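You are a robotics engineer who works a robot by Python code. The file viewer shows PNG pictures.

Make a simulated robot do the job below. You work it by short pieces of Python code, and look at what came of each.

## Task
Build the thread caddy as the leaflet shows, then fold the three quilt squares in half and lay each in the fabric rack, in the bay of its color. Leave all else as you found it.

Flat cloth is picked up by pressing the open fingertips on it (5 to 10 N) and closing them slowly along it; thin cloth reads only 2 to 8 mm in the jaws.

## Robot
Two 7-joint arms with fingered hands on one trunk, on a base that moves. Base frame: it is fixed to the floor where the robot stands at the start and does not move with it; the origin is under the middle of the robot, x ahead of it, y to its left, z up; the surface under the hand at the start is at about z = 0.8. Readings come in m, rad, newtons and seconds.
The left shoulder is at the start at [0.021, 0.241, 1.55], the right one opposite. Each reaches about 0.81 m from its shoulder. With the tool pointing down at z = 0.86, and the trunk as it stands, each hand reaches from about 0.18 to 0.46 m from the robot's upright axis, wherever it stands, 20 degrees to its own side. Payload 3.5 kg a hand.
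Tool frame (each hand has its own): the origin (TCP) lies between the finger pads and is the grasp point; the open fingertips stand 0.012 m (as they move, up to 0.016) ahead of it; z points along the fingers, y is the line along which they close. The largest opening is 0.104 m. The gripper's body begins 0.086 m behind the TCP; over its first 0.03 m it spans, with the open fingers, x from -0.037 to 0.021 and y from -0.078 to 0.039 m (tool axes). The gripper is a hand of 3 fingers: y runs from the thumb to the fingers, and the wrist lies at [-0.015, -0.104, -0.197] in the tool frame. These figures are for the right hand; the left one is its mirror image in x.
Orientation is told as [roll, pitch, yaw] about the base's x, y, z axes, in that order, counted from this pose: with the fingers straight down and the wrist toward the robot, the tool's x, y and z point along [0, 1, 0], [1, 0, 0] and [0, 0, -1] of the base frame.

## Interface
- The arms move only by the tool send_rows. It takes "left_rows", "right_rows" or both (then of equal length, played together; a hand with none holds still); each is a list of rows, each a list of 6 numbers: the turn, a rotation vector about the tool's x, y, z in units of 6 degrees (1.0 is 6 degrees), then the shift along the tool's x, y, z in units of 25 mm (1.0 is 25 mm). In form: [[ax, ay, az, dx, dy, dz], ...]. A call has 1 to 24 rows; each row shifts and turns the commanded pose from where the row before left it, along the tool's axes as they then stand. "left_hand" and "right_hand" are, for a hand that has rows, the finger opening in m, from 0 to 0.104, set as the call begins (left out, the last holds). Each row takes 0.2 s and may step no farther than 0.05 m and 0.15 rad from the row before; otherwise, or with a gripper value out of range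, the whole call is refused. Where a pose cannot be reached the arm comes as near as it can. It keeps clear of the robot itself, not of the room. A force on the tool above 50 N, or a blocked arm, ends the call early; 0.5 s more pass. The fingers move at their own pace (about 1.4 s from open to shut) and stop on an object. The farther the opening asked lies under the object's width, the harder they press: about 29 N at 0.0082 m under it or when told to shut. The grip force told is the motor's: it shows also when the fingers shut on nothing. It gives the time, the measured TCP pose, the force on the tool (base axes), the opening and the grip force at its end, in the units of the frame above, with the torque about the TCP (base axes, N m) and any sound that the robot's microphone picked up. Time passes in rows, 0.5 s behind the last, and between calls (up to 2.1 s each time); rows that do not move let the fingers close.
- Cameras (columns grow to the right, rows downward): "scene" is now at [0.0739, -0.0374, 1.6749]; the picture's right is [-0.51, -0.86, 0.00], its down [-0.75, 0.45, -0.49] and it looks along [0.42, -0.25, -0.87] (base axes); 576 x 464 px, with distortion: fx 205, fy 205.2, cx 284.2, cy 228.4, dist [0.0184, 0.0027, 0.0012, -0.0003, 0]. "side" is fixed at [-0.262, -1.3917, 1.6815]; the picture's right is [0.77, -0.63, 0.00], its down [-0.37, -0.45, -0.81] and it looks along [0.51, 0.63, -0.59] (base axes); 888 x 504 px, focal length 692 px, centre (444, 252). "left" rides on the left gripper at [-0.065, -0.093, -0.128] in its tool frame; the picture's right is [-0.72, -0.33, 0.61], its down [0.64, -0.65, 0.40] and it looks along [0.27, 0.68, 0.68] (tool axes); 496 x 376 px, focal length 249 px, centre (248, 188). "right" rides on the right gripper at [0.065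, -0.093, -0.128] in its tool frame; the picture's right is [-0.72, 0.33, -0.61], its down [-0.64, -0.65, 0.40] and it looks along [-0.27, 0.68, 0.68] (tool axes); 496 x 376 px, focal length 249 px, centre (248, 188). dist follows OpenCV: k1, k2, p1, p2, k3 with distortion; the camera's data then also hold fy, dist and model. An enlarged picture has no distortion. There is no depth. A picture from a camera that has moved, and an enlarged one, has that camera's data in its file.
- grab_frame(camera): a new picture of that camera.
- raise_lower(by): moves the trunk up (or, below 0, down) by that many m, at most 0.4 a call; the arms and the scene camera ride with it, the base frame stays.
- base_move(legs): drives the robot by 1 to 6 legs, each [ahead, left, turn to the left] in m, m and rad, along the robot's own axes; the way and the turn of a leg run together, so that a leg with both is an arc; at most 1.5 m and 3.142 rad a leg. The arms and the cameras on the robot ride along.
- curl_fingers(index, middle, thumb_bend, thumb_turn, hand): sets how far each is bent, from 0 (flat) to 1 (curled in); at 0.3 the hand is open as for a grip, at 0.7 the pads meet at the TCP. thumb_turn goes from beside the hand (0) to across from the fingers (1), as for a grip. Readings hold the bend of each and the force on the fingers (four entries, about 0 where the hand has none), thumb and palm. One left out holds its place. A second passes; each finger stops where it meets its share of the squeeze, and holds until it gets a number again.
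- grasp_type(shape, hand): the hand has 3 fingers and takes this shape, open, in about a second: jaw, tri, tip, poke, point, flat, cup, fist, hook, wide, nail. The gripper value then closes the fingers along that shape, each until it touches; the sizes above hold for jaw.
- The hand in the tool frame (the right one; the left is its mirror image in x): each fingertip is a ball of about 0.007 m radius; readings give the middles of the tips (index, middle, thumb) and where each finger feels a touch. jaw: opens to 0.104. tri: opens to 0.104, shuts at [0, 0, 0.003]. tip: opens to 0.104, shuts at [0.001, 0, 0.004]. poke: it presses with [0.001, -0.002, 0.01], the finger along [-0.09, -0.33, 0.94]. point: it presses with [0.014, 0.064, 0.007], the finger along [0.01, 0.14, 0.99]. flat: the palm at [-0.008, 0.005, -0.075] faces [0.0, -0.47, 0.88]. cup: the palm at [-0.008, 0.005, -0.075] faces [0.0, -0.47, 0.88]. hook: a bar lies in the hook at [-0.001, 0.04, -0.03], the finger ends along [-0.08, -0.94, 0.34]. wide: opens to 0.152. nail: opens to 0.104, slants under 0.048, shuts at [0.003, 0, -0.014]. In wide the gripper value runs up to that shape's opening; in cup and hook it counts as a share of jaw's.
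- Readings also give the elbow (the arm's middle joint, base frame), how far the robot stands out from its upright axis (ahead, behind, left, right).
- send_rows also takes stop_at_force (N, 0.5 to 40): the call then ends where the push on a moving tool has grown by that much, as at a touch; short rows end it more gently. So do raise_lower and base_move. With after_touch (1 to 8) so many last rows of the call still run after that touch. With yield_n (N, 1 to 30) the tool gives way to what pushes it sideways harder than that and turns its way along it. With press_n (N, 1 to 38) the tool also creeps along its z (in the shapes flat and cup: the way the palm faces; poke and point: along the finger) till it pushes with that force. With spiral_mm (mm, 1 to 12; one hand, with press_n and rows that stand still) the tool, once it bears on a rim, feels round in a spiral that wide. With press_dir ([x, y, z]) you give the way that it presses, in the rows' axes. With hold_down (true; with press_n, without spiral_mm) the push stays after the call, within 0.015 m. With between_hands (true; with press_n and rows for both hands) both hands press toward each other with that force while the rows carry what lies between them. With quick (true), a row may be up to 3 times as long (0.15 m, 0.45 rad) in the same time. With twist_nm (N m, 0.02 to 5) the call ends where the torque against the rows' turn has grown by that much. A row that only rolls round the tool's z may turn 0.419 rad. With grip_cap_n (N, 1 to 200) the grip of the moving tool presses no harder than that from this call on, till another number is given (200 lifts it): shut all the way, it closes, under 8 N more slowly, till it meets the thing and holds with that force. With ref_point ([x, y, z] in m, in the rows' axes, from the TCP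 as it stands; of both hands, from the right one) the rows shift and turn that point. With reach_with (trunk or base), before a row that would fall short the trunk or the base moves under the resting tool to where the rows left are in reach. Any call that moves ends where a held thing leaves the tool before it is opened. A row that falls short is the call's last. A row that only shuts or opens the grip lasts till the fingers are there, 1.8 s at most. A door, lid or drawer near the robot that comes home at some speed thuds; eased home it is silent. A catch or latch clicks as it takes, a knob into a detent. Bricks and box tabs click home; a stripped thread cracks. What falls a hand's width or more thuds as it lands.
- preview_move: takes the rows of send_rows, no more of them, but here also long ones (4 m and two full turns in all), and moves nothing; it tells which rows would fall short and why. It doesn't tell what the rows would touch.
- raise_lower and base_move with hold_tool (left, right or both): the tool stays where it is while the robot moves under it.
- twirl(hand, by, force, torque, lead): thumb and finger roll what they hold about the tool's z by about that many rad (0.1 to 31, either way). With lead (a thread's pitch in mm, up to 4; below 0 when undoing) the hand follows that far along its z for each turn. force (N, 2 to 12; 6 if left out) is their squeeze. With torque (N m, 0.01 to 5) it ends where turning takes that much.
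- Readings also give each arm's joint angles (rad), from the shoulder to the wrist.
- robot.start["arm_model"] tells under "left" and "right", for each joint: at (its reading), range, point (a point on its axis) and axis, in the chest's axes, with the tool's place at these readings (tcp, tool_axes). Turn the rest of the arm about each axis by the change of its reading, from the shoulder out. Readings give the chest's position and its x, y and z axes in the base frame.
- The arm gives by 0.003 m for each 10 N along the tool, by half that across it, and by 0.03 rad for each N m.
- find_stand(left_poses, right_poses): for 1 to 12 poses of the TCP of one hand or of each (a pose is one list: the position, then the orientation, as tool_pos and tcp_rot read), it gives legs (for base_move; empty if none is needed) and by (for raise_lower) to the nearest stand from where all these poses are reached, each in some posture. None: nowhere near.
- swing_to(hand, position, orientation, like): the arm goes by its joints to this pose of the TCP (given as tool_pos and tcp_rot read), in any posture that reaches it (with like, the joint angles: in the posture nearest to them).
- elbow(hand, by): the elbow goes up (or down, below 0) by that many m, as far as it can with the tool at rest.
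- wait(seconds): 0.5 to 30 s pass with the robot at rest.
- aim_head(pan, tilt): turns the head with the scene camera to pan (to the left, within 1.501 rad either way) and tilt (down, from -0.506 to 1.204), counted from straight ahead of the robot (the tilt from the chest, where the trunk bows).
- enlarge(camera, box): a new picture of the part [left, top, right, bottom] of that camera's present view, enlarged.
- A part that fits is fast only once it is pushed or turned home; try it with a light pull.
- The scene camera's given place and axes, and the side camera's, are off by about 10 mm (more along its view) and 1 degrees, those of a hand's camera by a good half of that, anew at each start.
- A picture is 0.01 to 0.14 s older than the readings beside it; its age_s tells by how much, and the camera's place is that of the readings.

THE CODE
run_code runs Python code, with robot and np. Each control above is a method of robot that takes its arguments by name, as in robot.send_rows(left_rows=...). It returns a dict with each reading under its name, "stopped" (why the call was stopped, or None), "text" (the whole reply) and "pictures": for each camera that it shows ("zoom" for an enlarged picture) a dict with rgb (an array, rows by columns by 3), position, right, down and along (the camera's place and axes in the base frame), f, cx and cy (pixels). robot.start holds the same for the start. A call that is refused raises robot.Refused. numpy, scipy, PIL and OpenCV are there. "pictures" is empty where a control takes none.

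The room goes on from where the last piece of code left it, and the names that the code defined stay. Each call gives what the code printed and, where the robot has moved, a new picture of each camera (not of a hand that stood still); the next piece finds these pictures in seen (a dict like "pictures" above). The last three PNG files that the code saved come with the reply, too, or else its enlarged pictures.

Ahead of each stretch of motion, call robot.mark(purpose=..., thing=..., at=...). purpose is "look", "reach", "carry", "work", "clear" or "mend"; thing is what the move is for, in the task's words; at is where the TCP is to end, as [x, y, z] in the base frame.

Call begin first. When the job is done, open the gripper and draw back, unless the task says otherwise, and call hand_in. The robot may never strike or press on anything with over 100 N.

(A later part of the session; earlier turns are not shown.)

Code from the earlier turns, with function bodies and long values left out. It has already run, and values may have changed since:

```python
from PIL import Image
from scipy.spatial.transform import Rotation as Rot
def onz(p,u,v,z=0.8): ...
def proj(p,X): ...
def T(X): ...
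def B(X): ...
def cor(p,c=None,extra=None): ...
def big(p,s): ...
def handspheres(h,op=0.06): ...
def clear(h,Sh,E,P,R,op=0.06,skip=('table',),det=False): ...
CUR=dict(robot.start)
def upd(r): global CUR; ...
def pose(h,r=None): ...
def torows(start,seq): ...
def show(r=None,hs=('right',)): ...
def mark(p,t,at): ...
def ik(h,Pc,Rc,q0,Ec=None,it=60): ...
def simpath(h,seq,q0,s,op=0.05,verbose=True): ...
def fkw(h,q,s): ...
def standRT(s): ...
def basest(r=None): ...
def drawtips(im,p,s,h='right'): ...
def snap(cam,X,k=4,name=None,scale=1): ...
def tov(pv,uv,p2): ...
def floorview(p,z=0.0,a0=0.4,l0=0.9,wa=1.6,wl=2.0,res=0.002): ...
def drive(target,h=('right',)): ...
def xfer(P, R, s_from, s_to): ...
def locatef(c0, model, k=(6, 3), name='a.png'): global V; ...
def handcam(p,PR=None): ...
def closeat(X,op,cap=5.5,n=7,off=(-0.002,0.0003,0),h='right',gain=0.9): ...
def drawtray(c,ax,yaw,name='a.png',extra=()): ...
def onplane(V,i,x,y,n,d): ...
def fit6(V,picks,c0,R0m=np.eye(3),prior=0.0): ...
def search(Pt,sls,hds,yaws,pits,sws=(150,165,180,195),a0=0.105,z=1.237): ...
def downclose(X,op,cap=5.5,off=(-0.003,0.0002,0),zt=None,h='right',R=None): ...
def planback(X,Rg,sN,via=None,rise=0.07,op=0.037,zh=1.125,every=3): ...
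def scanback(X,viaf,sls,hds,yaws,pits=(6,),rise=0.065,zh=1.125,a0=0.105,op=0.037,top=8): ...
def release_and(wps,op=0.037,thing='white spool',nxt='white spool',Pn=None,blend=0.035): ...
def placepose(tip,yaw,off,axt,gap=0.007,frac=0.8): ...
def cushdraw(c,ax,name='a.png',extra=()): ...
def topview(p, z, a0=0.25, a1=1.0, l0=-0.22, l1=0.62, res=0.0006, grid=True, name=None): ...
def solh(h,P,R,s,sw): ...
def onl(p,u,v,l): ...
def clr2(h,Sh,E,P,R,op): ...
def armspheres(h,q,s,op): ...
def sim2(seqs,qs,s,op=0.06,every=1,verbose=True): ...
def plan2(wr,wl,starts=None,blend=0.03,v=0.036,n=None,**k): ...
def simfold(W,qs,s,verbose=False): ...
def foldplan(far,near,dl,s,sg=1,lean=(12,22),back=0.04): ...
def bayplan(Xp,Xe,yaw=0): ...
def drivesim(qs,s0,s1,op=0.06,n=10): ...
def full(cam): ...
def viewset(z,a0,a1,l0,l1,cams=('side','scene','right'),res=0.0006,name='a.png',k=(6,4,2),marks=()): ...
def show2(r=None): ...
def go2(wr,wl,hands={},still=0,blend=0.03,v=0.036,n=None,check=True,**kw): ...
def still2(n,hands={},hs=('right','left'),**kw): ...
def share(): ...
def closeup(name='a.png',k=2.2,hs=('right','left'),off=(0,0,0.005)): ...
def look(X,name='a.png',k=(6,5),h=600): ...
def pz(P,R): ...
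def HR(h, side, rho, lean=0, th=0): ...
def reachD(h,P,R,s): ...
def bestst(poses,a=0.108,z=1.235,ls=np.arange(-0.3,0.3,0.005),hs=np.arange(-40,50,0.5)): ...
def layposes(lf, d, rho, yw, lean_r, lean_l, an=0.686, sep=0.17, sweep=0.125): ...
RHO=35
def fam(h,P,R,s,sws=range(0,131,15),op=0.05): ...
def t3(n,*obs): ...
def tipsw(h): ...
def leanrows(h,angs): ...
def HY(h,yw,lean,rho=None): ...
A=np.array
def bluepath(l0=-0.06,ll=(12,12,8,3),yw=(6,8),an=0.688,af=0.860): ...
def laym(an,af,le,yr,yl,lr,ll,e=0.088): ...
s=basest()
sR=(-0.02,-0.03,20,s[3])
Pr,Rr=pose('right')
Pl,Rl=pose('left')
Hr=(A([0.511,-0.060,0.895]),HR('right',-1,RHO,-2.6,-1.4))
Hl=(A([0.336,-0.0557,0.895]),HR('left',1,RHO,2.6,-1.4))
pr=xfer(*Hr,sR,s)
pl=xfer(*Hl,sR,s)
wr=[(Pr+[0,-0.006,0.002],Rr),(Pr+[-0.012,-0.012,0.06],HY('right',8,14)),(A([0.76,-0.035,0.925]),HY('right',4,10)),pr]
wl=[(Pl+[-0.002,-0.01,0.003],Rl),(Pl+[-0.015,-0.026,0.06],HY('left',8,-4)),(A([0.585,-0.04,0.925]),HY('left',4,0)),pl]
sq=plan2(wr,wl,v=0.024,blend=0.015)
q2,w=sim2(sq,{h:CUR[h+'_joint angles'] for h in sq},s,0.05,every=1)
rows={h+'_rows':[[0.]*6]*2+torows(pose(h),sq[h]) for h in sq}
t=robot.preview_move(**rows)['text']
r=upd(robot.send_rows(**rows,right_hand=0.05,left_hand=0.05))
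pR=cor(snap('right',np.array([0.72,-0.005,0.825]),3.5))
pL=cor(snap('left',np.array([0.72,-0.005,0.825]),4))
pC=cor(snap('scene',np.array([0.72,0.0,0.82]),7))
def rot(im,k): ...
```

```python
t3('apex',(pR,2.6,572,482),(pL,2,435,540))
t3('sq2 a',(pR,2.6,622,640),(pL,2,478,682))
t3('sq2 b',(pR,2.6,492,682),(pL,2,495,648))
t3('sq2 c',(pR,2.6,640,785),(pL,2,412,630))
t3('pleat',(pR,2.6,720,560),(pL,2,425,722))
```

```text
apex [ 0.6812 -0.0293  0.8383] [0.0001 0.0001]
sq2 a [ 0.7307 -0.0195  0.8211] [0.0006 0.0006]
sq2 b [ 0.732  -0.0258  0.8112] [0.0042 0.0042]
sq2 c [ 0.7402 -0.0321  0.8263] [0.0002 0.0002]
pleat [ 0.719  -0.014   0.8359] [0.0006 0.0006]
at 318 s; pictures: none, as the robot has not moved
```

```python
Rb=HR('right',-1,22,14)
wr=[(A([0.703,0.022,0.875]),Rb),(A([0.703,0.022,0.8285]),Rb),(A([0.703,-0.044,0.8275]),Rb),(A([0.695,-0.05,0.872]),HR('right',-1,28,12)),pr]
sq=plan2(wr,[],v=0.018,blend=0.012);q2,w=sim2(sq,{h:CUR[h+'_joint angles'] for h in('right','left')},s,0.01,every=2);print(w,len(sq['right']))
assert w['clr']>0.008 and w['arms']>0.02 and len(sq['right'])<=24
mark('mend','folded blue quilt square',wr[2][0])
r=upd(robot.send_rows(right_rows=torows(pose('right'),sq['right']),right_hand=0.004));show(r,('right',))
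look(np.array([0.78,0.0,0.83]),'b.png',k=(4.5,4.5))
pR=cor(snap('right',np.array([0.75,-0.005,0.825]),2.5));Image.fromarray((255*(big(pR,2.2)/255.)**0.7).astype(np.uint8)).save('a.png')
```

```text
r [ 0.644 -0.034  0.893] [ 88.  -1. -34.] [ 1.3  1.  -1.7  2.   0.5 -0.6  0.1] sw96 e0.000 0.039 rf tor0.21 | arms 0.059
r [ 0.668 -0.011  0.886] [ 89.   5. -29.] [ 1.4  0.9 -1.8  1.8  0.8 -0.6 -0. ] sw98 e0.000 0.034 rf tor0.21 | arms 0.072
r [0.693 0.012 0.878] [ 89.  11. -24.] [ 1.5  0.7 -1.9  1.6  1.1 -0.7 -0.2] sw101 e0.000 0.043 rf tor0.19 | arms 0.101
r [0.703 0.022 0.852] [ 90.  14. -22.] [ 1.5  0.6 -1.9  1.4  1.2 -0.7 -0.3] sw103 e0.000 0.035 rf tor0.18 | arms 0.107
r [0.703 0.008 0.828] [ 90.  14. -22.] [ 1.5  0.6 -1.9  1.4  1.2 -0.6 -0.3] sw104 e0.000 0.021 rf tor0.18 | arms 0.098
r [ 0.703 -0.027  0.828] [ 90.  14. -22.] [ 1.5  0.7 -1.9  1.5  1.2 -0.6 -0.4] sw105 e0.000 0.021 rf tor0.19 | arms 0.105
r [ 0.699 -0.047  0.847] [ 90.  13. -25.] [ 1.5  0.8 -1.9  1.6  1.1 -0.6 -0.3] sw105 e0.000 0.027 rf tor0.20 | arms 0.111
r [ 0.685 -0.048  0.876] [ 90.  10. -29.] [ 1.5  0.9 -1.9  1.8  0.9 -0.6 -0.2] sw102 e0.000 0.036 rf tor0.21 | arms 0.100
r [ 0.653 -0.043  0.889] [ 89.   1. -33.] [ 1.3  1.  -1.8  2.   0.5 -0.6  0.1] sw98 e0.000 0.035 rf tor0.22 | arms 0.071
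r [ 0.637 -0.041  0.895] [ 89.  -3. -35.] [ 1.2  1.1 -1.7  2.1  0.4 -0.6  0.2] sw96 e0.000 0.042 rf tor0.22 | arms 0.059
{'err': 0.0, 'clr': 0.021, 'torso': 0.179, 'arms': 0.059, 'margin': 0.444, 'q6': 0.56, 'D': 0.481} 19
t 322.5 stopped None stand [ 0.1414  0.0022 19.9161  1.2351]
right P [ 0.6357 -0.0394  0.8958] ypr [ 88.7  -2.8 -35. ] F [ 1.1  0.2 -0.3] op 0.0029 grip 0.0 
   q [1.222, 1.086, -1.658, 2.079, 0.358, -0.567, 0.192] E [ 0.4667 -0.4012  1.1573] sw 96 D 0.344 clr (np.float64(0.042844406505193985), 'rf')
   fingers [0.0, 0.1, 0.0, 0.0, 0.0, 0.1] [[0.0063, 0.0078, 0.0037], [-0.0116, 0.0088, 0.0045], [0.0002, -0.0094, 0.0027]]
{"right joints allow a turn about the tool's z of": [1.222, -3.665]}
at 322 s; pictures: scene, right, side, b.png, a.png
```

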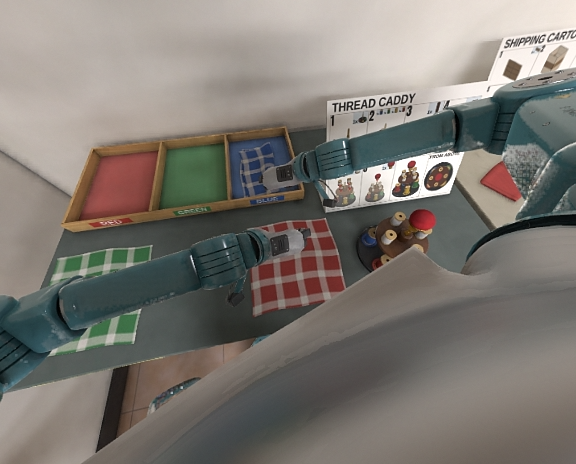

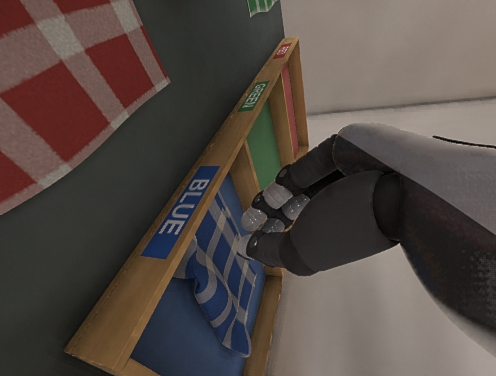

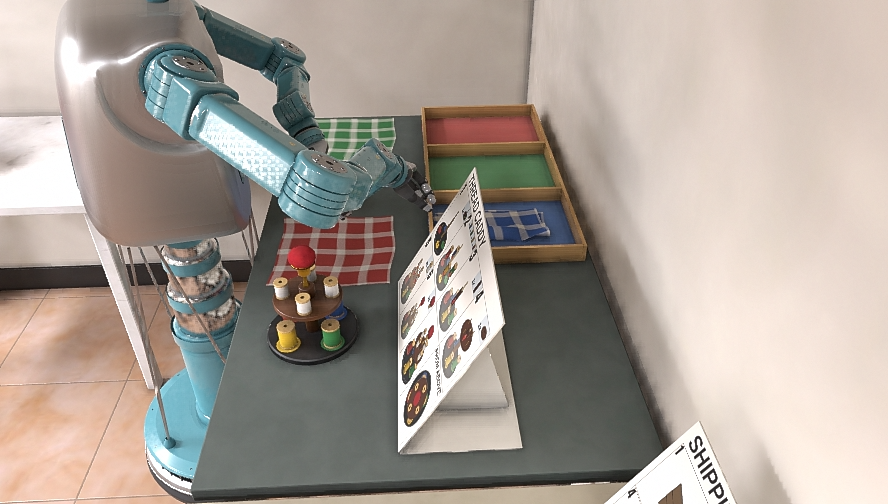

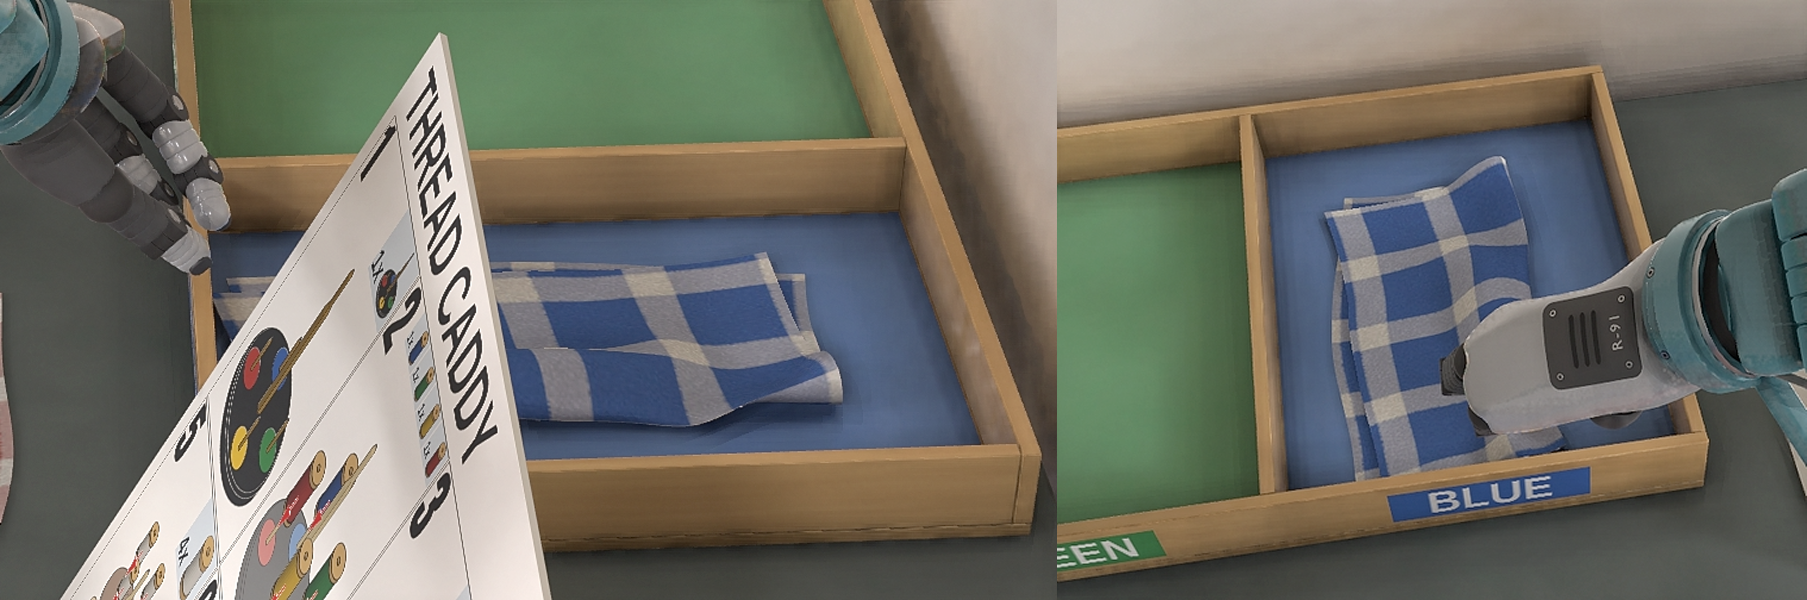

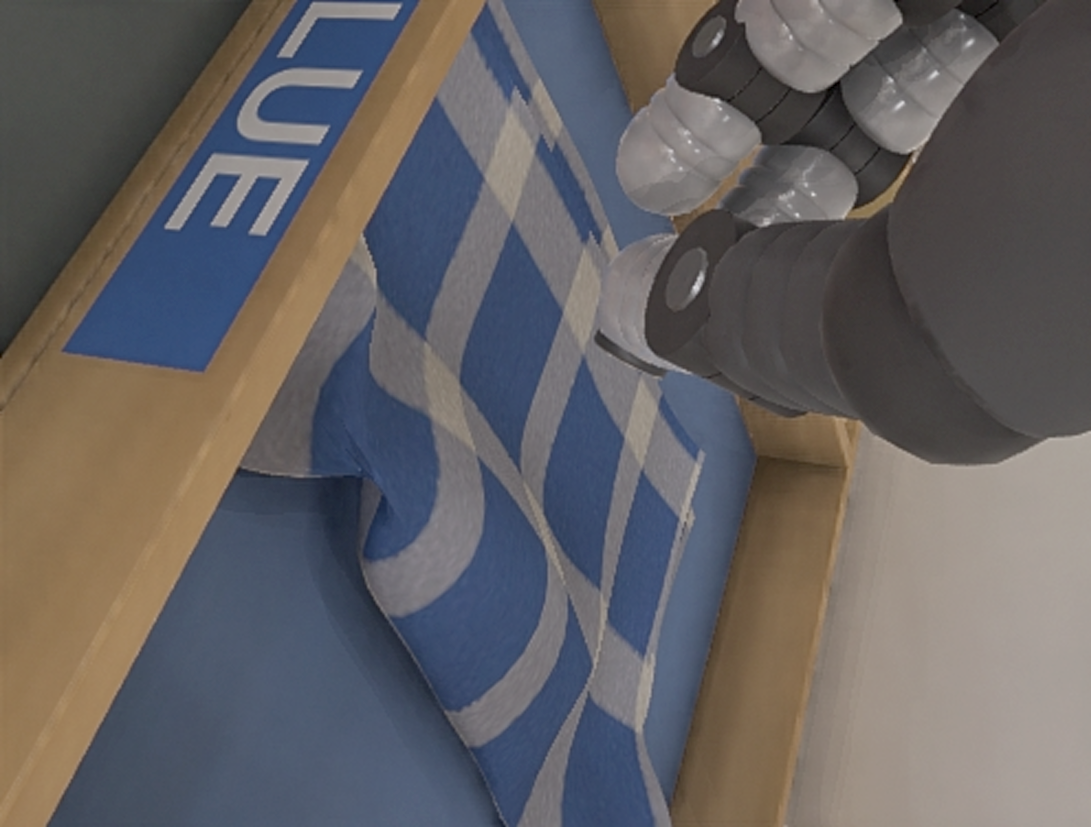

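```python
mark('reach','red quilt square',Hr[0])
r=drive(sR[:3],h=('right','left'))
viewset(0.803,0.27,0.60,-0.21,0.10,cams=('side','scene','left'),name='a.png',k=(6,4,2),res=0.00055,marks=[(0.336,-0.0557),(0.511,-0.060)])
look(np.array([0.78,0.0,0.83]),'b.png',k=(4.5,5.5))
```

```text
t 324.1 stopped None stand [ 0.0121 -0.0169 19.996   1.2357]
right P [ 0.5069 -0.059   0.8964] ypr [ 88.7  -2.5 -35.2] F [-0.4  0.2 -0.5] op 0.0029 grip 0.0 
   q [1.223, 1.086, -1.658, 2.077, 0.36, -0.567, 0.19] E [ 0.3397 -0.4221  1.1588] sw 96 D 0.344 clr (np.float64(0.06965533057750312), 'cush')
   fingers [0.0, 0.1, 0.0, 0.0, 0.1, 0.0] [[0.0063, 0.0078, 0.0037], [-0.0116, 0.0088, 0.0045], [0.0002, -0.0094, 0.0027]]
left P [ 0.331  -0.0552  0.8962] ypr [-91.4  -2.5  35.1] F [-0.1 -0.7 -0.1] op 0.0468 grip 0.0 
   q [1.093, 0.204, -1.658, 1.977, 0.471, -0.841, -0.175] E [0.1729 0.3338 1.0622] sw -68 D 0.367 clr (np.float64(0.15693198836515132), 'tray')
   fingers [0.1, 0.0, 0.0, 0.0, 0.1, 0.1] [[-0.0057, 0.0313, 0.0038], [0.011, 0.032, 0.0033], [0.0006, -0.0329, 0.0035]]
   base [-0.0222 -0.0294 19.996   1.2357]
at 324 s; pictures: scene, right, left, side, a.png, b.png
```

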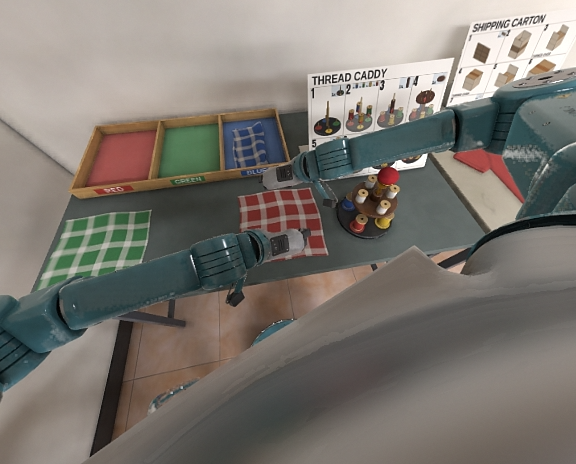

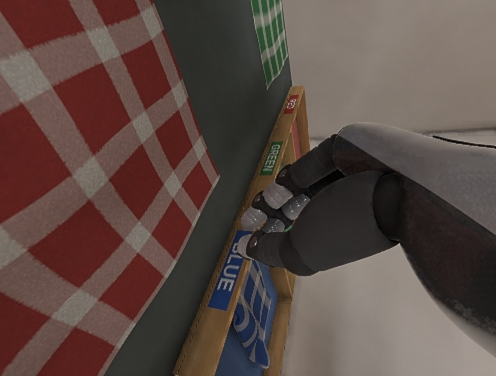

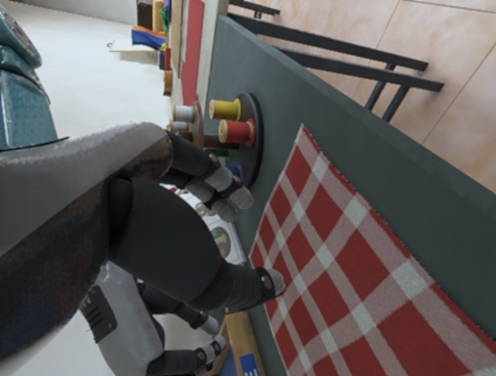

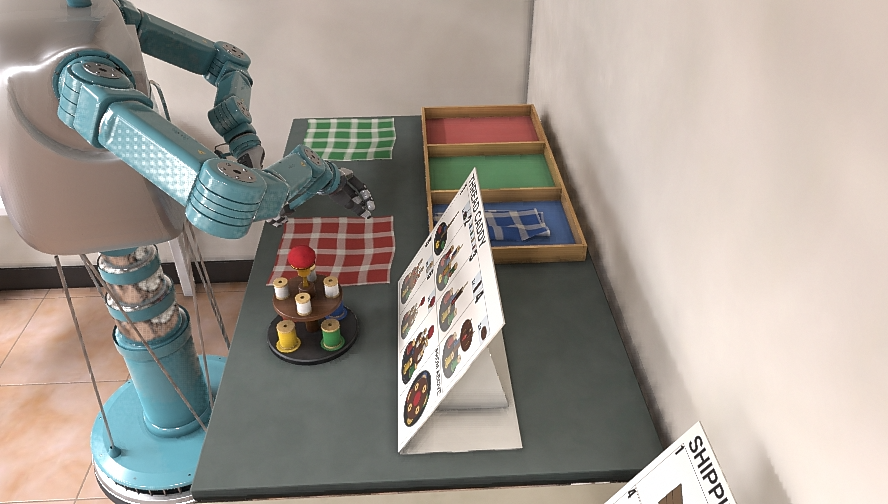

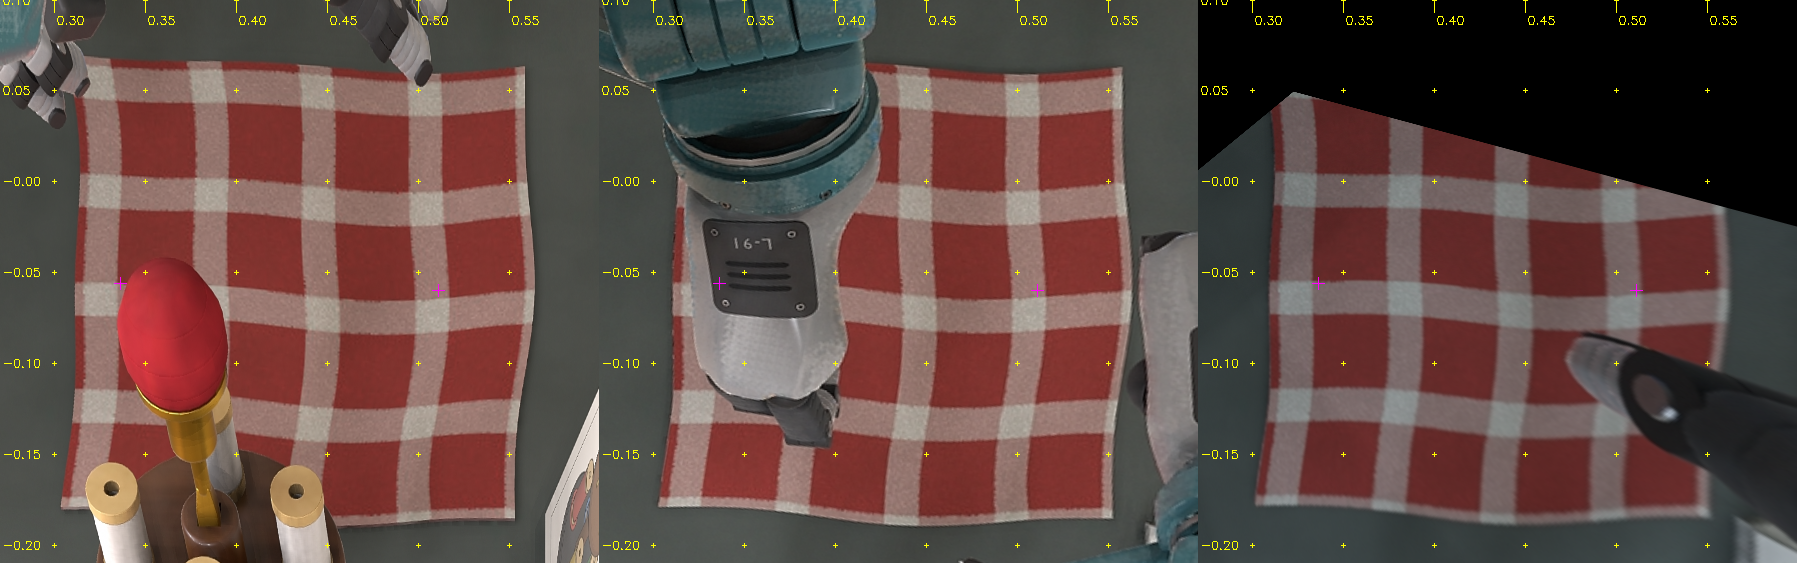

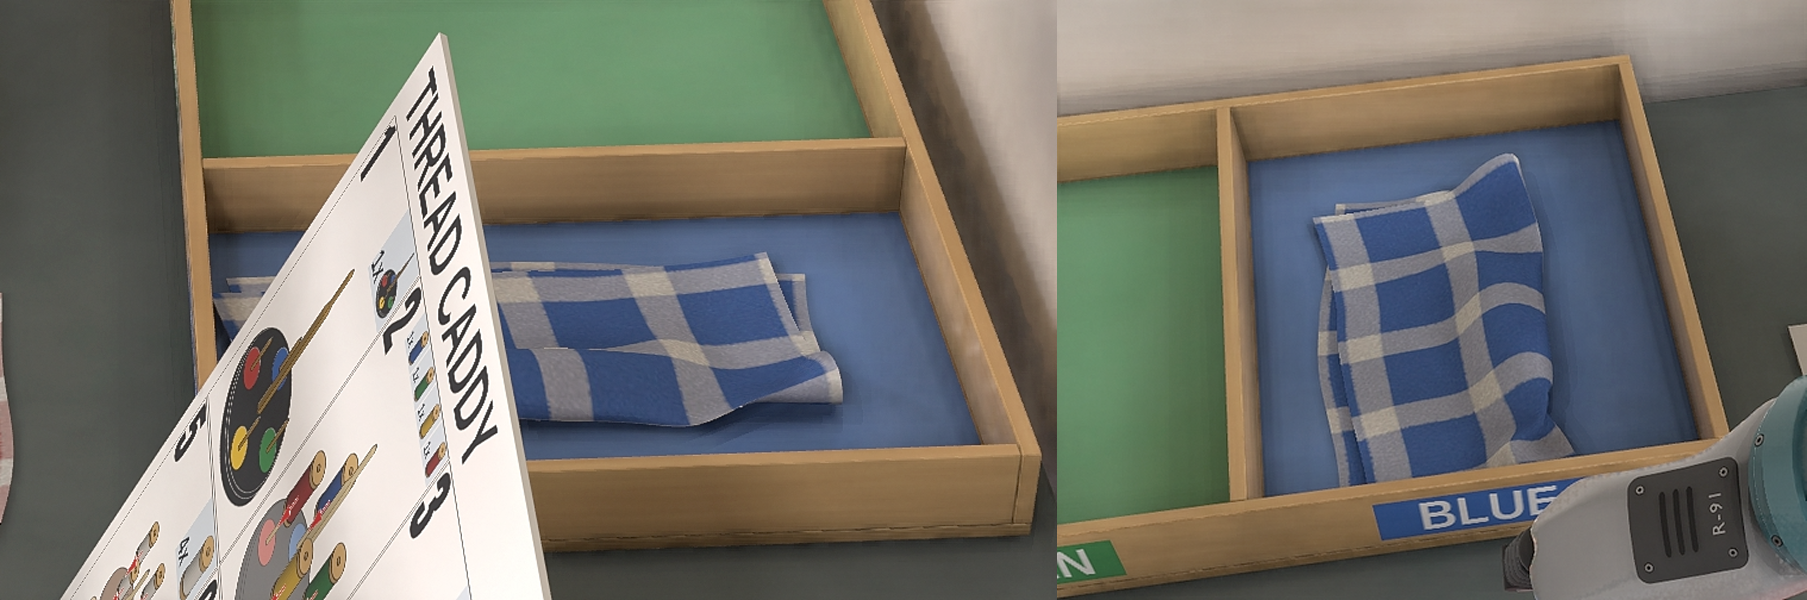

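```python
pC=cor(snap('scene',np.array([0.31,0.555,0.1]),6));Image.fromarray((255*(big(pC,1.6)/255.)**0.6).astype(np.uint8)).save('a.png')
print([ (np.array(proj(pC,B(A([0.31,0.555,z]))))*1.6).round() for z in(0,0.1,0.3)])
def laypath(e,d,an=0.689,sep=0.171,yr=8,yl=8,lr=(0,0,0),ll=(0,0,0),R_=0.105,drag=0.012):
    # e: l of the free edges at touchdown; sweep toward d
    out={}
    for h,a,y,le in(('right',an+sep,yr,lr),('left',an,yl,ll)):
        out[h]=[(A([a,e,0.958]),HY(h,y,le[0])),(A([a,e+d*0.003,0.81+R_]),HY(h,y,le[0])),(A([a,e+d*0.62*R_,0.81+0.66*R_]),HY(h,y,le[1])),(A([a,e+d*(R_+drag),0.836]),HY(h,y,le[2]))]
    return out
def simlay(L,s_,q0,op=0.005):
    c,Rc=standRT(s_);q1={}
    for h in L: q1[h]=ik(h,Rc.T@(L[h][0][0]-c),Rc.T@L[h][0][1],q0[h])[0]
    sq=plan2(L['right'][1:],L['left'][1:],{h:L[h][0] for h in L},v=0.018,blend=0.02);q2,w=sim2(sq,q1,s_,op,verbose=False);return w,q2
q0={'right':[1.545,0.347,-1.73,0.834,1.487,-0.445,-0.658],'left':[1.381,0.099,-1.543,1.155,1.382,-0.593,-0.974]}
for d,e,lr,ll in((-1,0.525,(0,-3,-6),(0,-4,-8)),(-1,0.515,(0,0,0),(0,-4,-8)),(1,0.38,(0,4,8),(0,3,6)),(1,0.38,(0,0,0),(0,0,0))):
    for hd in(22,24,26,28):
        w,q2=simlay(laypath(e,d,lr=lr,ll=ll),(0.107,0.368,hd,1.235),q0);print(d,e,lr,hd,w,q2['right'][3].round(2),q2['left'][3].round(2))
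```

```text
[array([537., 390.]), array([463., 376.]), array([275., 342.])]
-1 0.525 (0, -3, -6) 22 {'err': 0.0, 'clr': 0.01, 'torso': 0.046, 'arms': 0.028, 'margin': 0.106, 'q6': 0.291, 'D': 0.581} 0.69 0.63
-1 0.525 (0, -3, -6) 24 {'err': 0.0, 'clr': 0.01, 'torso': 0.029, 'arms': 0.028, 'margin': 0.013, 'q6': 0.246, 'D': 0.577} 0.78 0.49
-1 0.525 (0, -3, -6) 26 {'err': 0.083, 'clr': 0.01, 'torso': 0.026, 'arms': 0.029, 'margin': 0.0, 'q6': 0.197, 'D': 0.58} 0.86 0.42
-1 0.525 (0, -3, -6) 28 {'err': 1.065, 'clr': 0.01, 'torso': 0.027, 'arms': 0.029, 'margin': 0.0, 'q6': 0.133, 'D': 0.581} 0.93 0.03
-1 0.515 (0, 0, 0) 22 {'err': 0.0, 'clr': 0.01, 'torso': 0.039, 'arms': 0.026, 'margin': 0.069, 'q6': 0.321, 'D': 0.577} 0.71 0.58
-1 0.515 (0, 0, 0) 24 {'err': 0.025, 'clr': 0.01, 'torso': 0.026, 'arms': 0.026, 'margin': 0.0, 'q6': 0.282, 'D': 0.579} 0.8 0.43
-1 0.515 (0, 0, 0) 26 {'err': 0.114, 'clr': 0.01, 'torso': 0.027, 'arms': 0.027, 'margin': 0.0, 'q6': 0.239, 'D': 0.579} 0.88 0.55
-1 0.515 (0, 0, 0) 28 {'err': 1.065, 'clr': 0.01, 'torso': 0.027, 'arms': 0.028, 'margin': 0.0, 'q6': 0.191, 'D': 0.581} 0.95 0.03
1 0.38 (0, 4, 8) 22 {'err': 0.103, 'clr': 0.013, 'torso': 0.073, 'arms': -0.007, 'margin': 0.204, 'q6': 0.377, 'D': 0.583} 0.26 0.8
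1 0.38 (0, 4, 8) 24 {'err': 0.076, 'clr': 0.013, 'torso': 0.062, 'arms': 0.003, 'margin': 0.164, 'q6': 0.358, 'D': 0.583} 0.26 0.7
1 0.38 (0, 4, 8) 26 {'err': 0.062, 'clr': 0.013, 'torso': 0.05, 'arms': 0.019, 'margin': 0.097, 'q6': 0.341, 'D': 0.583} 0.22 0.58
1 0.38 (0, 4, 8) 28 {'err': 0.0, 'clr': 0.013, 'torso': 0.036, 'arms': 0.031, 'margin': 0.023, 'q6': 0.325, 'D': 0.582} 0.32 0.4
1 0.38 (0, 0, 0) 22 {'err': 0.047, 'clr': 0.012, 'torso': 0.073, 'arms': 0.02, 'margin': 0.068, 'q6': 0.35, 'D': 0.582} 0.1 0.82
1 0.38 (0, 0, 0) 24 {'err': 0.036, 'clr': 0.012, 'torso': 0.062, 'arms': 0.019, 'margin': 0.163, 'q6': 0.321, 'D': 0.583} 0.23 0.73
1 0.38 (0, 0, 0) 26 {'err': 0.0, 'clr': 0.012, 'torso': 0.05, 'arms': 0.031, 'margin': 0.096, 'q6': 0.291, 'D': 0.581} 0.34 0.62
1 0.38 (0, 0, 0) 28 {'err': 0.0, 'clr': 0.012, 'torso': 0.036, 'arms': 0.031, 'margin': 0.022, 'q6': 0.26, 'D': 0.578} 0.55 0.46
at 324 s; pictures: a.png
```

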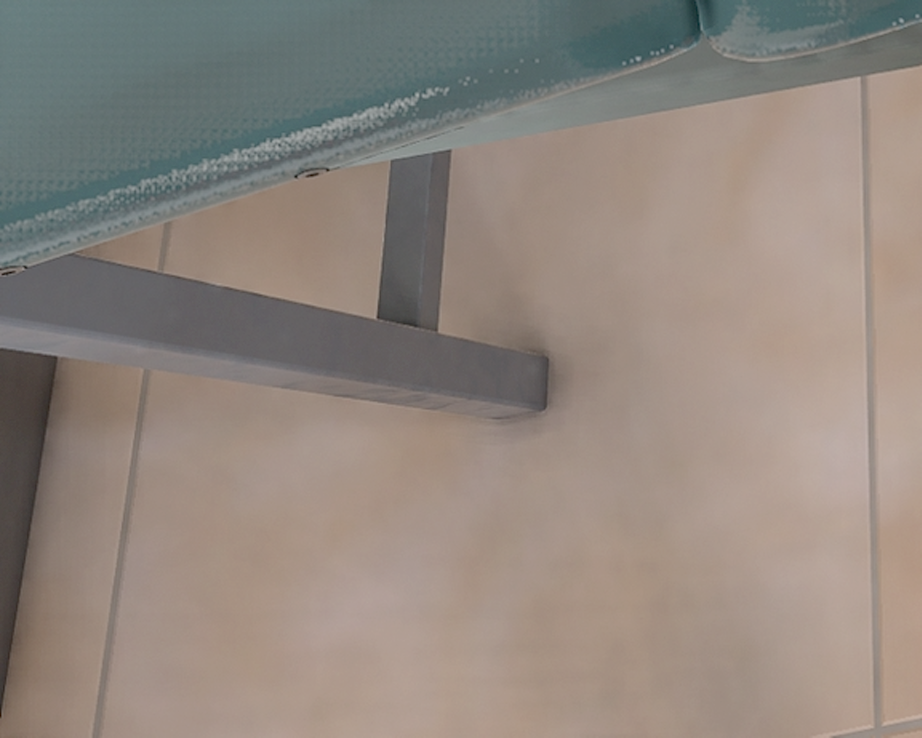

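```python
print(T(onz(pC,545/1.6,408/1.6,0.0)),T(onz(pC,548/1.6,356/1.6,0.0)),T(onz(pC,505/1.6,418/1.6,0.0)))
gr=(A([0.511,-0.063,0.8165]),HR('right',-1,RHO,-2.6,-1.4));gl=(A([0.339,-0.0565,0.8165]),HR('left',1,RHO,2.6,-1.4))
mark('reach','red quilt square',gr[0])
r=go2([(gr[0]+[0,0,0.03],gr[1]),gr],[(gl[0]+[0,0,0.03],gl[1]),gl],hands={'right':0.052,'left':0.052},v=0.018)
r=still2(5,press_n=5.5);share()
for h in('right','left'): print(h,tipsw(h).round(4))
closeup('a.png',k=2.0)
```

```text
[0.2987 0.5498 0.    ] [0.3285 0.5495 0.    ] [0.2972 0.5738 0.    ]
{'err': 0.0, 'clr': 0.014, 'torso': 0.042, 'arms': 0.04, 'margin': 0.454, 'q6': 0.441, 'D': 0.417}
t 325.9 stopped None heard None
right [ 0.5107 -0.0633  0.8153] [ 88.8  -2.6 -35.1] F [-0.4  0.7 -0.3] mean [0] op 0.0497 grip 0.1 q [ 0.98  0.99 -1.58  1.86  0.12 -0.44  0.29]
    fingers [0.0, 0.0, 0.1, 0.1, 0.1, 0.0] [[0.006, 0.0326, 0.0041], [-0.0114, 0.0335, 0.0035], [-0.0002, -0.0345, 0.0023]] None
left [ 0.3383 -0.0572  0.8166] [-91.4  -2.6  35.1] F [ 0.5 -0.1 -0.3] mean [0] op 0.0506 grip 0.1 q [ 0.96  0.18 -1.72  1.75  0.36 -0.65 -0.23]
    fingers [0.0, 0.0, 0.0, 0.1, 0.0, 0.1] [[-0.0061, 0.0325, 0.0038], [0.0107, 0.0328, 0.0035], [0.0002, -0.0344, 0.0037]] None
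   miss {'right': array([-0.3, -0.3, -1.2]), 'left': array([-0.7, -0.7,  0.1])}
t 327.4 stopped None heard None
right [ 0.5132 -0.0634  0.8135] [ 89.   -2.9 -35.2] F [-3.  -1.   5.8] mean [-1.6  0.6  3.4] op 0.0515 grip 0.1 q [ 0.98  0.98 -1.58  1.84  0.12 -0.42  0.29]
    fingers [5.5, 0.0, 0.0, 0.2, 0.8, 0.0] [[0.0064, 0.032, 0.0032], [-0.0114, 0.0335, 0.0035], [-0.0008, -0.0352, 0.0032]] [[0.0098, 0.0347, 0.0115], None, [0.003, -0.0387, 0.0121]]
left [ 0.3408 -0.0583  0.8135] [-91.5  -2.6  35.1] F [-1.7  0.8  4.9] mean [-1.   0.8  2.8] op 0.0517 grip 0.1 q [ 0.96  0.18 -1.72  1.73  0.37 -0.63 -0.23]
    fingers [4.6, 0.1, 0.2, 0.0, 0.0, 0.0] [[-0.0061, 0.0325, 0.0038], [0.0107, 0.0328, 0.0035], [-0.0001, -0.0339, 0.0021]] [[-0.0088, 0.0349, 0.0121], None, None]
right F tool [-0.9 -0.7 -6.5] M tool [-0.153  0.028  0.012] centre of pressure x,y [0.0043 0.0236]
left F tool [ 1.4 -0.6 -5. ] M tool [-0.194 -0.028 -0.04 ] centre of pressure x,y [-0.0055  0.0386]
right [[ 0.5103 -0.031   0.8088]
 [ 0.5251 -0.0303  0.8189]
 [ 0.515  -0.0985  0.8096]]
left [[ 0.3371 -0.091   0.8084]
 [ 0.3507 -0.0912  0.8183]
 [ 0.3428 -0.0246  0.8102]]
at 327 s; pictures: scene, right, left, side, a.png
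```

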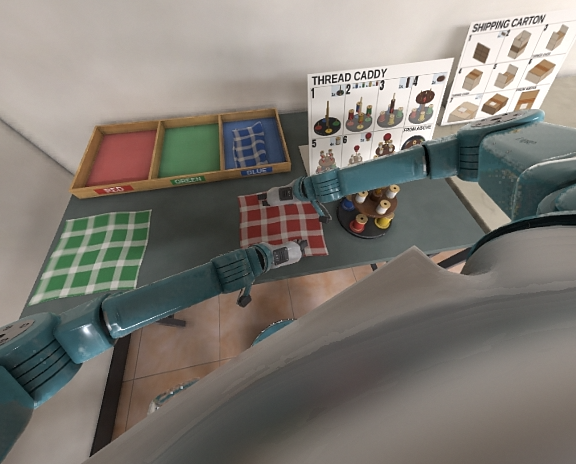

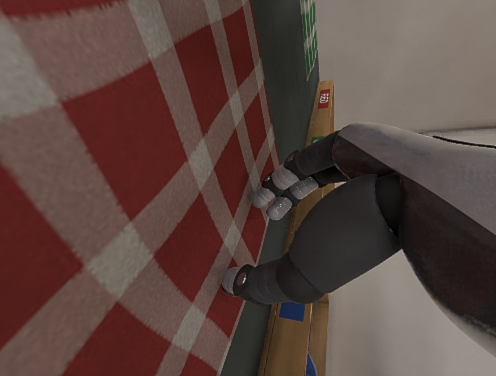

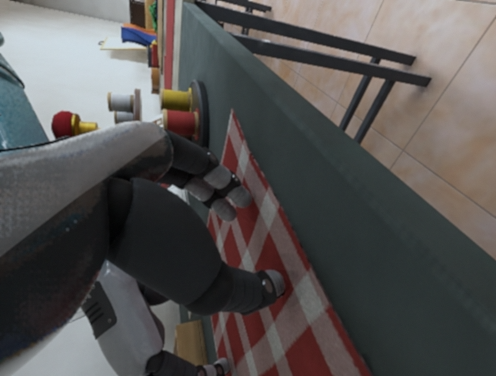

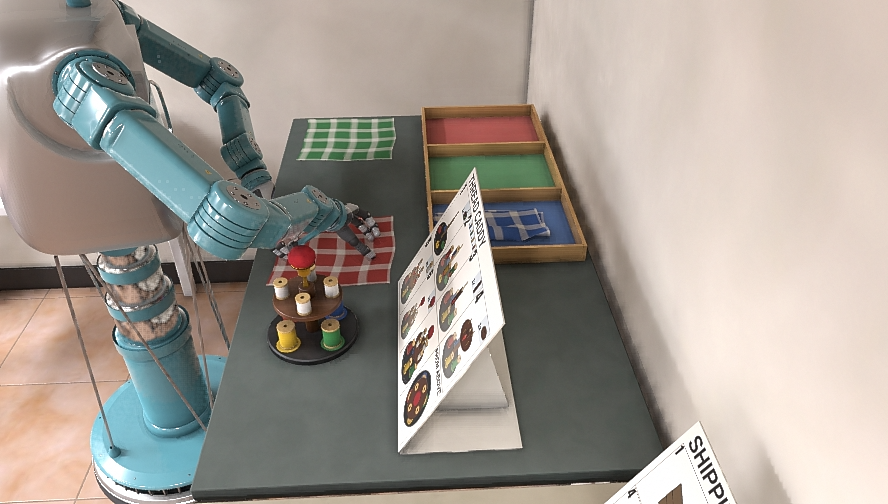

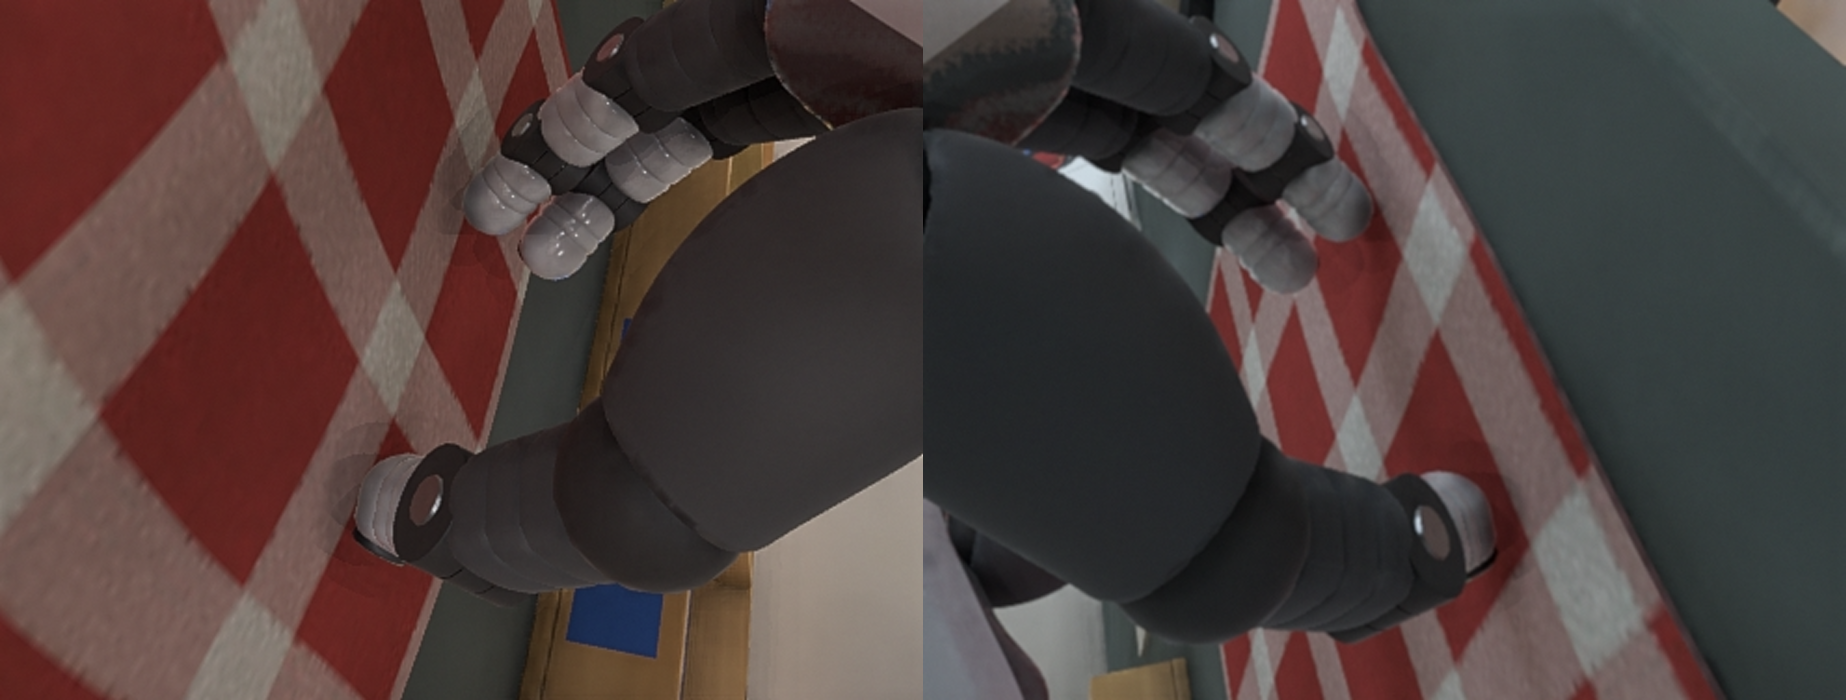

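```python
s=basest();P,R=pose('right');q=CUR['right_joint angles'];pts=fkw('right',q,s)[2];print(pts.round(3))
d=clear('right',pts[1],pts[3],P,R,0.05,det=True);print({k:(round(v[0],3),v[1]) for k,v in d.items() if v[0]<0.1},len(handspheres('right')[1]))
fam('right',P,Rot.from_rotvec([np.radians(4),0,0]).as_matrix()@R,s,sws=range(80,131,10))
look(np.array([0.413,-0.323,0.97]),'a.png',k=(5,5))
```

```text
[[ 0.089 -0.173  1.232]
 [ 0.112 -0.236  1.232]
 [ 0.174 -0.294  1.199]
 [ 0.33  -0.407  1.109]
 [ 0.371 -0.341  1.057]
 [ 0.41  -0.174  0.976]
 [ 0.436 -0.14   0.942]]
{'leaf': (np.float64(0.1), 19), 'post': (np.float64(0.053), 25), 'tray': (np.float64(0.05), 22), 'cush': (np.float64(0.01), 26)} 20
   80 [ 0.59  0.96 -1.09  1.83  0.39 -0.38 -0.18] -0.001 cush tor0.20 E [ 0.29 -0.42  1.07]
   90 [ 0.82  1.   -1.39  1.83  0.13 -0.35  0.21] -0.002 cush tor0.20 E [ 0.31 -0.42  1.09]
   100 [ 1.06  1.   -1.72  1.83 -0.17 -0.35  0.63] 0.004 cush tor0.21 E [ 0.34 -0.41  1.12]
   110 [ 1.29  0.96 -2.02  1.83 -0.43 -0.39  1.01] 0.015 cush tor0.21 E [ 0.36 -0.39  1.15]
   110 [ 1.29  0.96 -2.02  1.83  2.72  0.39 -2.13] 0.015 cush tor0.21 E [ 0.36 -0.39  1.15]
   120 [ 1.48  0.89 -2.28  1.83 -0.6  -0.46  1.32] 0.027 cush tor0.21 E [ 0.38 -0.38  1.17]
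   120 [ 1.48  0.89 -2.28  1.83  2.54  0.46 -1.83] 0.027 cush tor0.21 E [ 0.38 -0.38  1.17]
at 327 s; pictures: a.png
```

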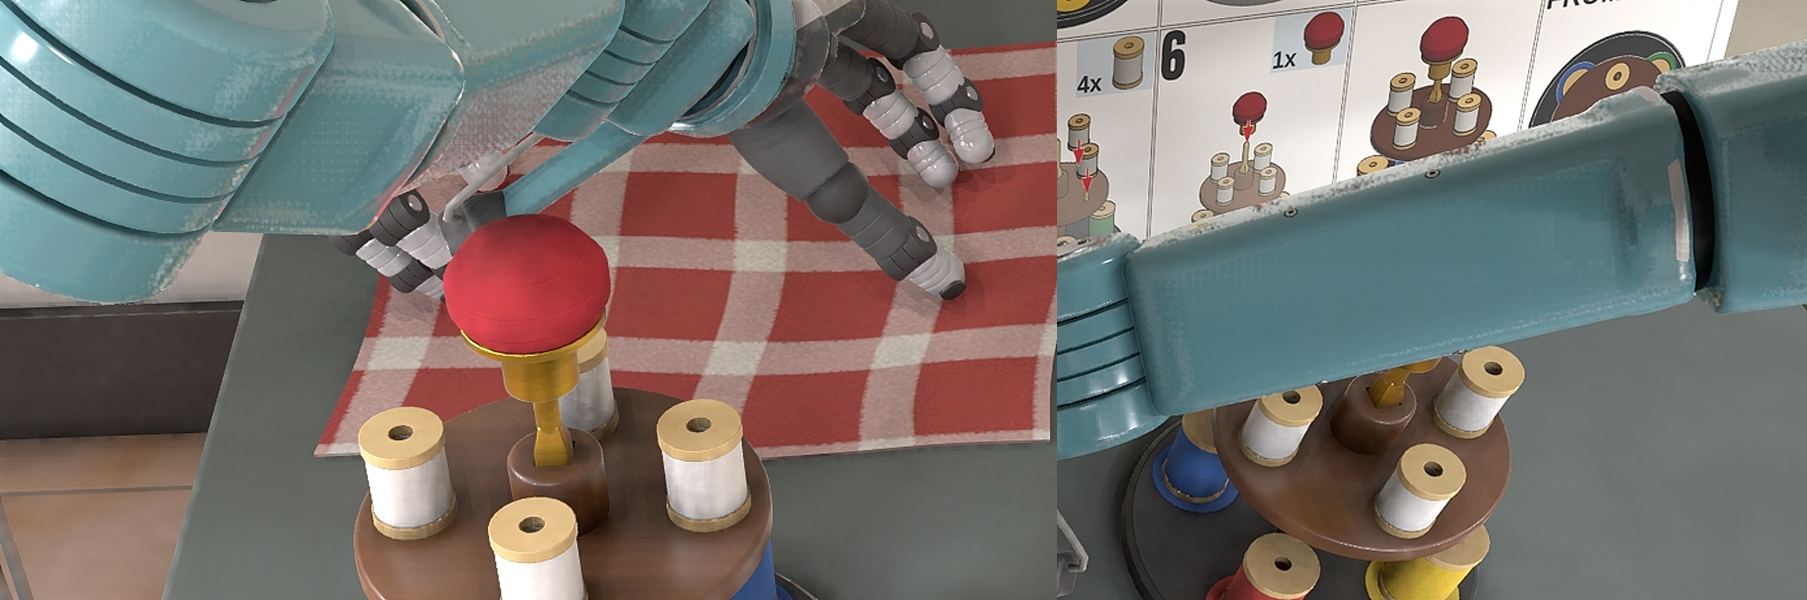

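```python
mark('work','red quilt square',pose('right')[0])
r=upd(robot.elbow(hand='right',by=0.055));show(r,('right',));share()
rr=leanrows('right',-np.array([0.8,0.9,1.1,1.3,1.6,1.9,2.2,2.6,3.0,3.3,3.5,3.5]));rl=leanrows('left',np.array([1.3,1.4,1.6,1.8,2.1,2.4,2.7,3.1,3.5,3.8,4,4]))
P,R=pose('right');o=simpath('right',[(P,Rot.from_rotvec([np.radians(3.5),0,0]).as_matrix()@R)],CUR['right_joint angles'],basest())
assert o[0][2][0]>0.015
r=upd(robot.send_rows(right_rows=rr,left_rows=rl,right_hand=0.0,left_hand=0.0,press_n=5.5,grip_cap_n=18));show2(r);share()
for h in('right','left'): print(h,tipsw(h).round(4))
closeup('a.png',k=1.8);look(np.array([0.44,-0.06,0.81]),'b.png',k=(5,4))
```

```text
t 328.6 stopped None stand [ 0.0115 -0.0165 19.9905  1.2335]
right P [ 0.5133 -0.0635  0.8132] ypr [ 88.8  -2.7 -35.4] F [-0.7 -1.2  6.6] op 0.0522 grip 0.0 
   q [1.396, 0.909, -2.135, 1.845, -0.29, -0.454, 0.934] E [ 0.3669 -0.3801  1.1608] sw 114 D 0.395 clr (np.float64(0.030781110528451887), 'cush')
   fingers [2.8, 0.1, 0.0, 0.0, 3.7, 0.1] [[0.0061, 0.0323, 0.004], [-0.0114, 0.0335, 0.0035], [0.0004, -0.0342, 0.0025]]
{'left_touch': [[-0.0089, 0.0349, 0.0119], None, [-0.0026, -0.0384, 0.0118]], 'right_touch': [[0.0087, 0.0341, 0.0129], None, [0.0038, -0.0384, 0.0116]]}
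right F tool [-3.3 -1.  -5.8] M tool [0.044 0.03  0.02 ] centre of pressure x,y [ 0.0051 -0.0075]
left F tool [ 1.9 -0.5 -5.3] M tool [-0.028 -0.012 -0.02 ] centre of pressure x,y [-0.0022  0.0052]
[ 0.513 -0.064  0.813] [ 89.  -6. -35.] [ 1.31  0.95 -2.04  1.84 -0.41 -0.41  1.01] err0.0000 sw111 0.017 cush
t 331.6 stopped None heard None
right [ 0.5147 -0.0606  0.8159] [ 88.8  -6.7 -35.2] F [0.  3.7 7.8] mean [0] op 0.0003 grip 18.1 q [ 1.3   0.95 -2.02  1.83 -0.41 -0.4   1.01]
    fingers [12.1, 0.0, 0.0, 0.1, 0.0, 0.0] [[0.0102, -0.0016, 0.0009], [-0.011, -0.0043, 0.0012], [-0.0001, 0.0085, -0.0011]] [[0.0131, -0.0008, 0.0047], None, None]
left [ 0.3432 -0.0594  0.8151] [-91.9  -7.3  35.2] F [ 2.8 -6.   9.3] mean [0] op 0.0001 grip 17.7 q [ 0.95  0.2  -1.71  1.71  0.38 -0.52 -0.23]
    fingers [14.0, 0.1, 0.0, 0.0, 0.0, 0.1] [[-0.0086, 0.0033, 0.0054], [0.011, -0.0007, 0.0031], [0.0002, -0.0031, 0.0034]] [[-0.0108, 0.0036, 0.0103], None, None]
right F tool [-4.2  4.6 -6. ] M tool [-0.053  0.012  0.039] centre of pressure x,y [0.002  0.0088]
left F tool [ 7.3  7.1 -5.2] M tool [-0.127 -0.003 -0.164] centre of pressure x,y [-0.0005  0.0244]
right [[ 0.5069 -0.0613  0.8091]
 [ 0.5243 -0.0657  0.8207]
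 [ 0.5144 -0.0523  0.8178]]
left [[ 0.3391 -0.0638  0.8062]
 [ 0.354  -0.0586  0.8188]
 [ 0.3454 -0.0568  0.8121]]
at 333 s; pictures: scene, right, left, side, a.png, b.png
```

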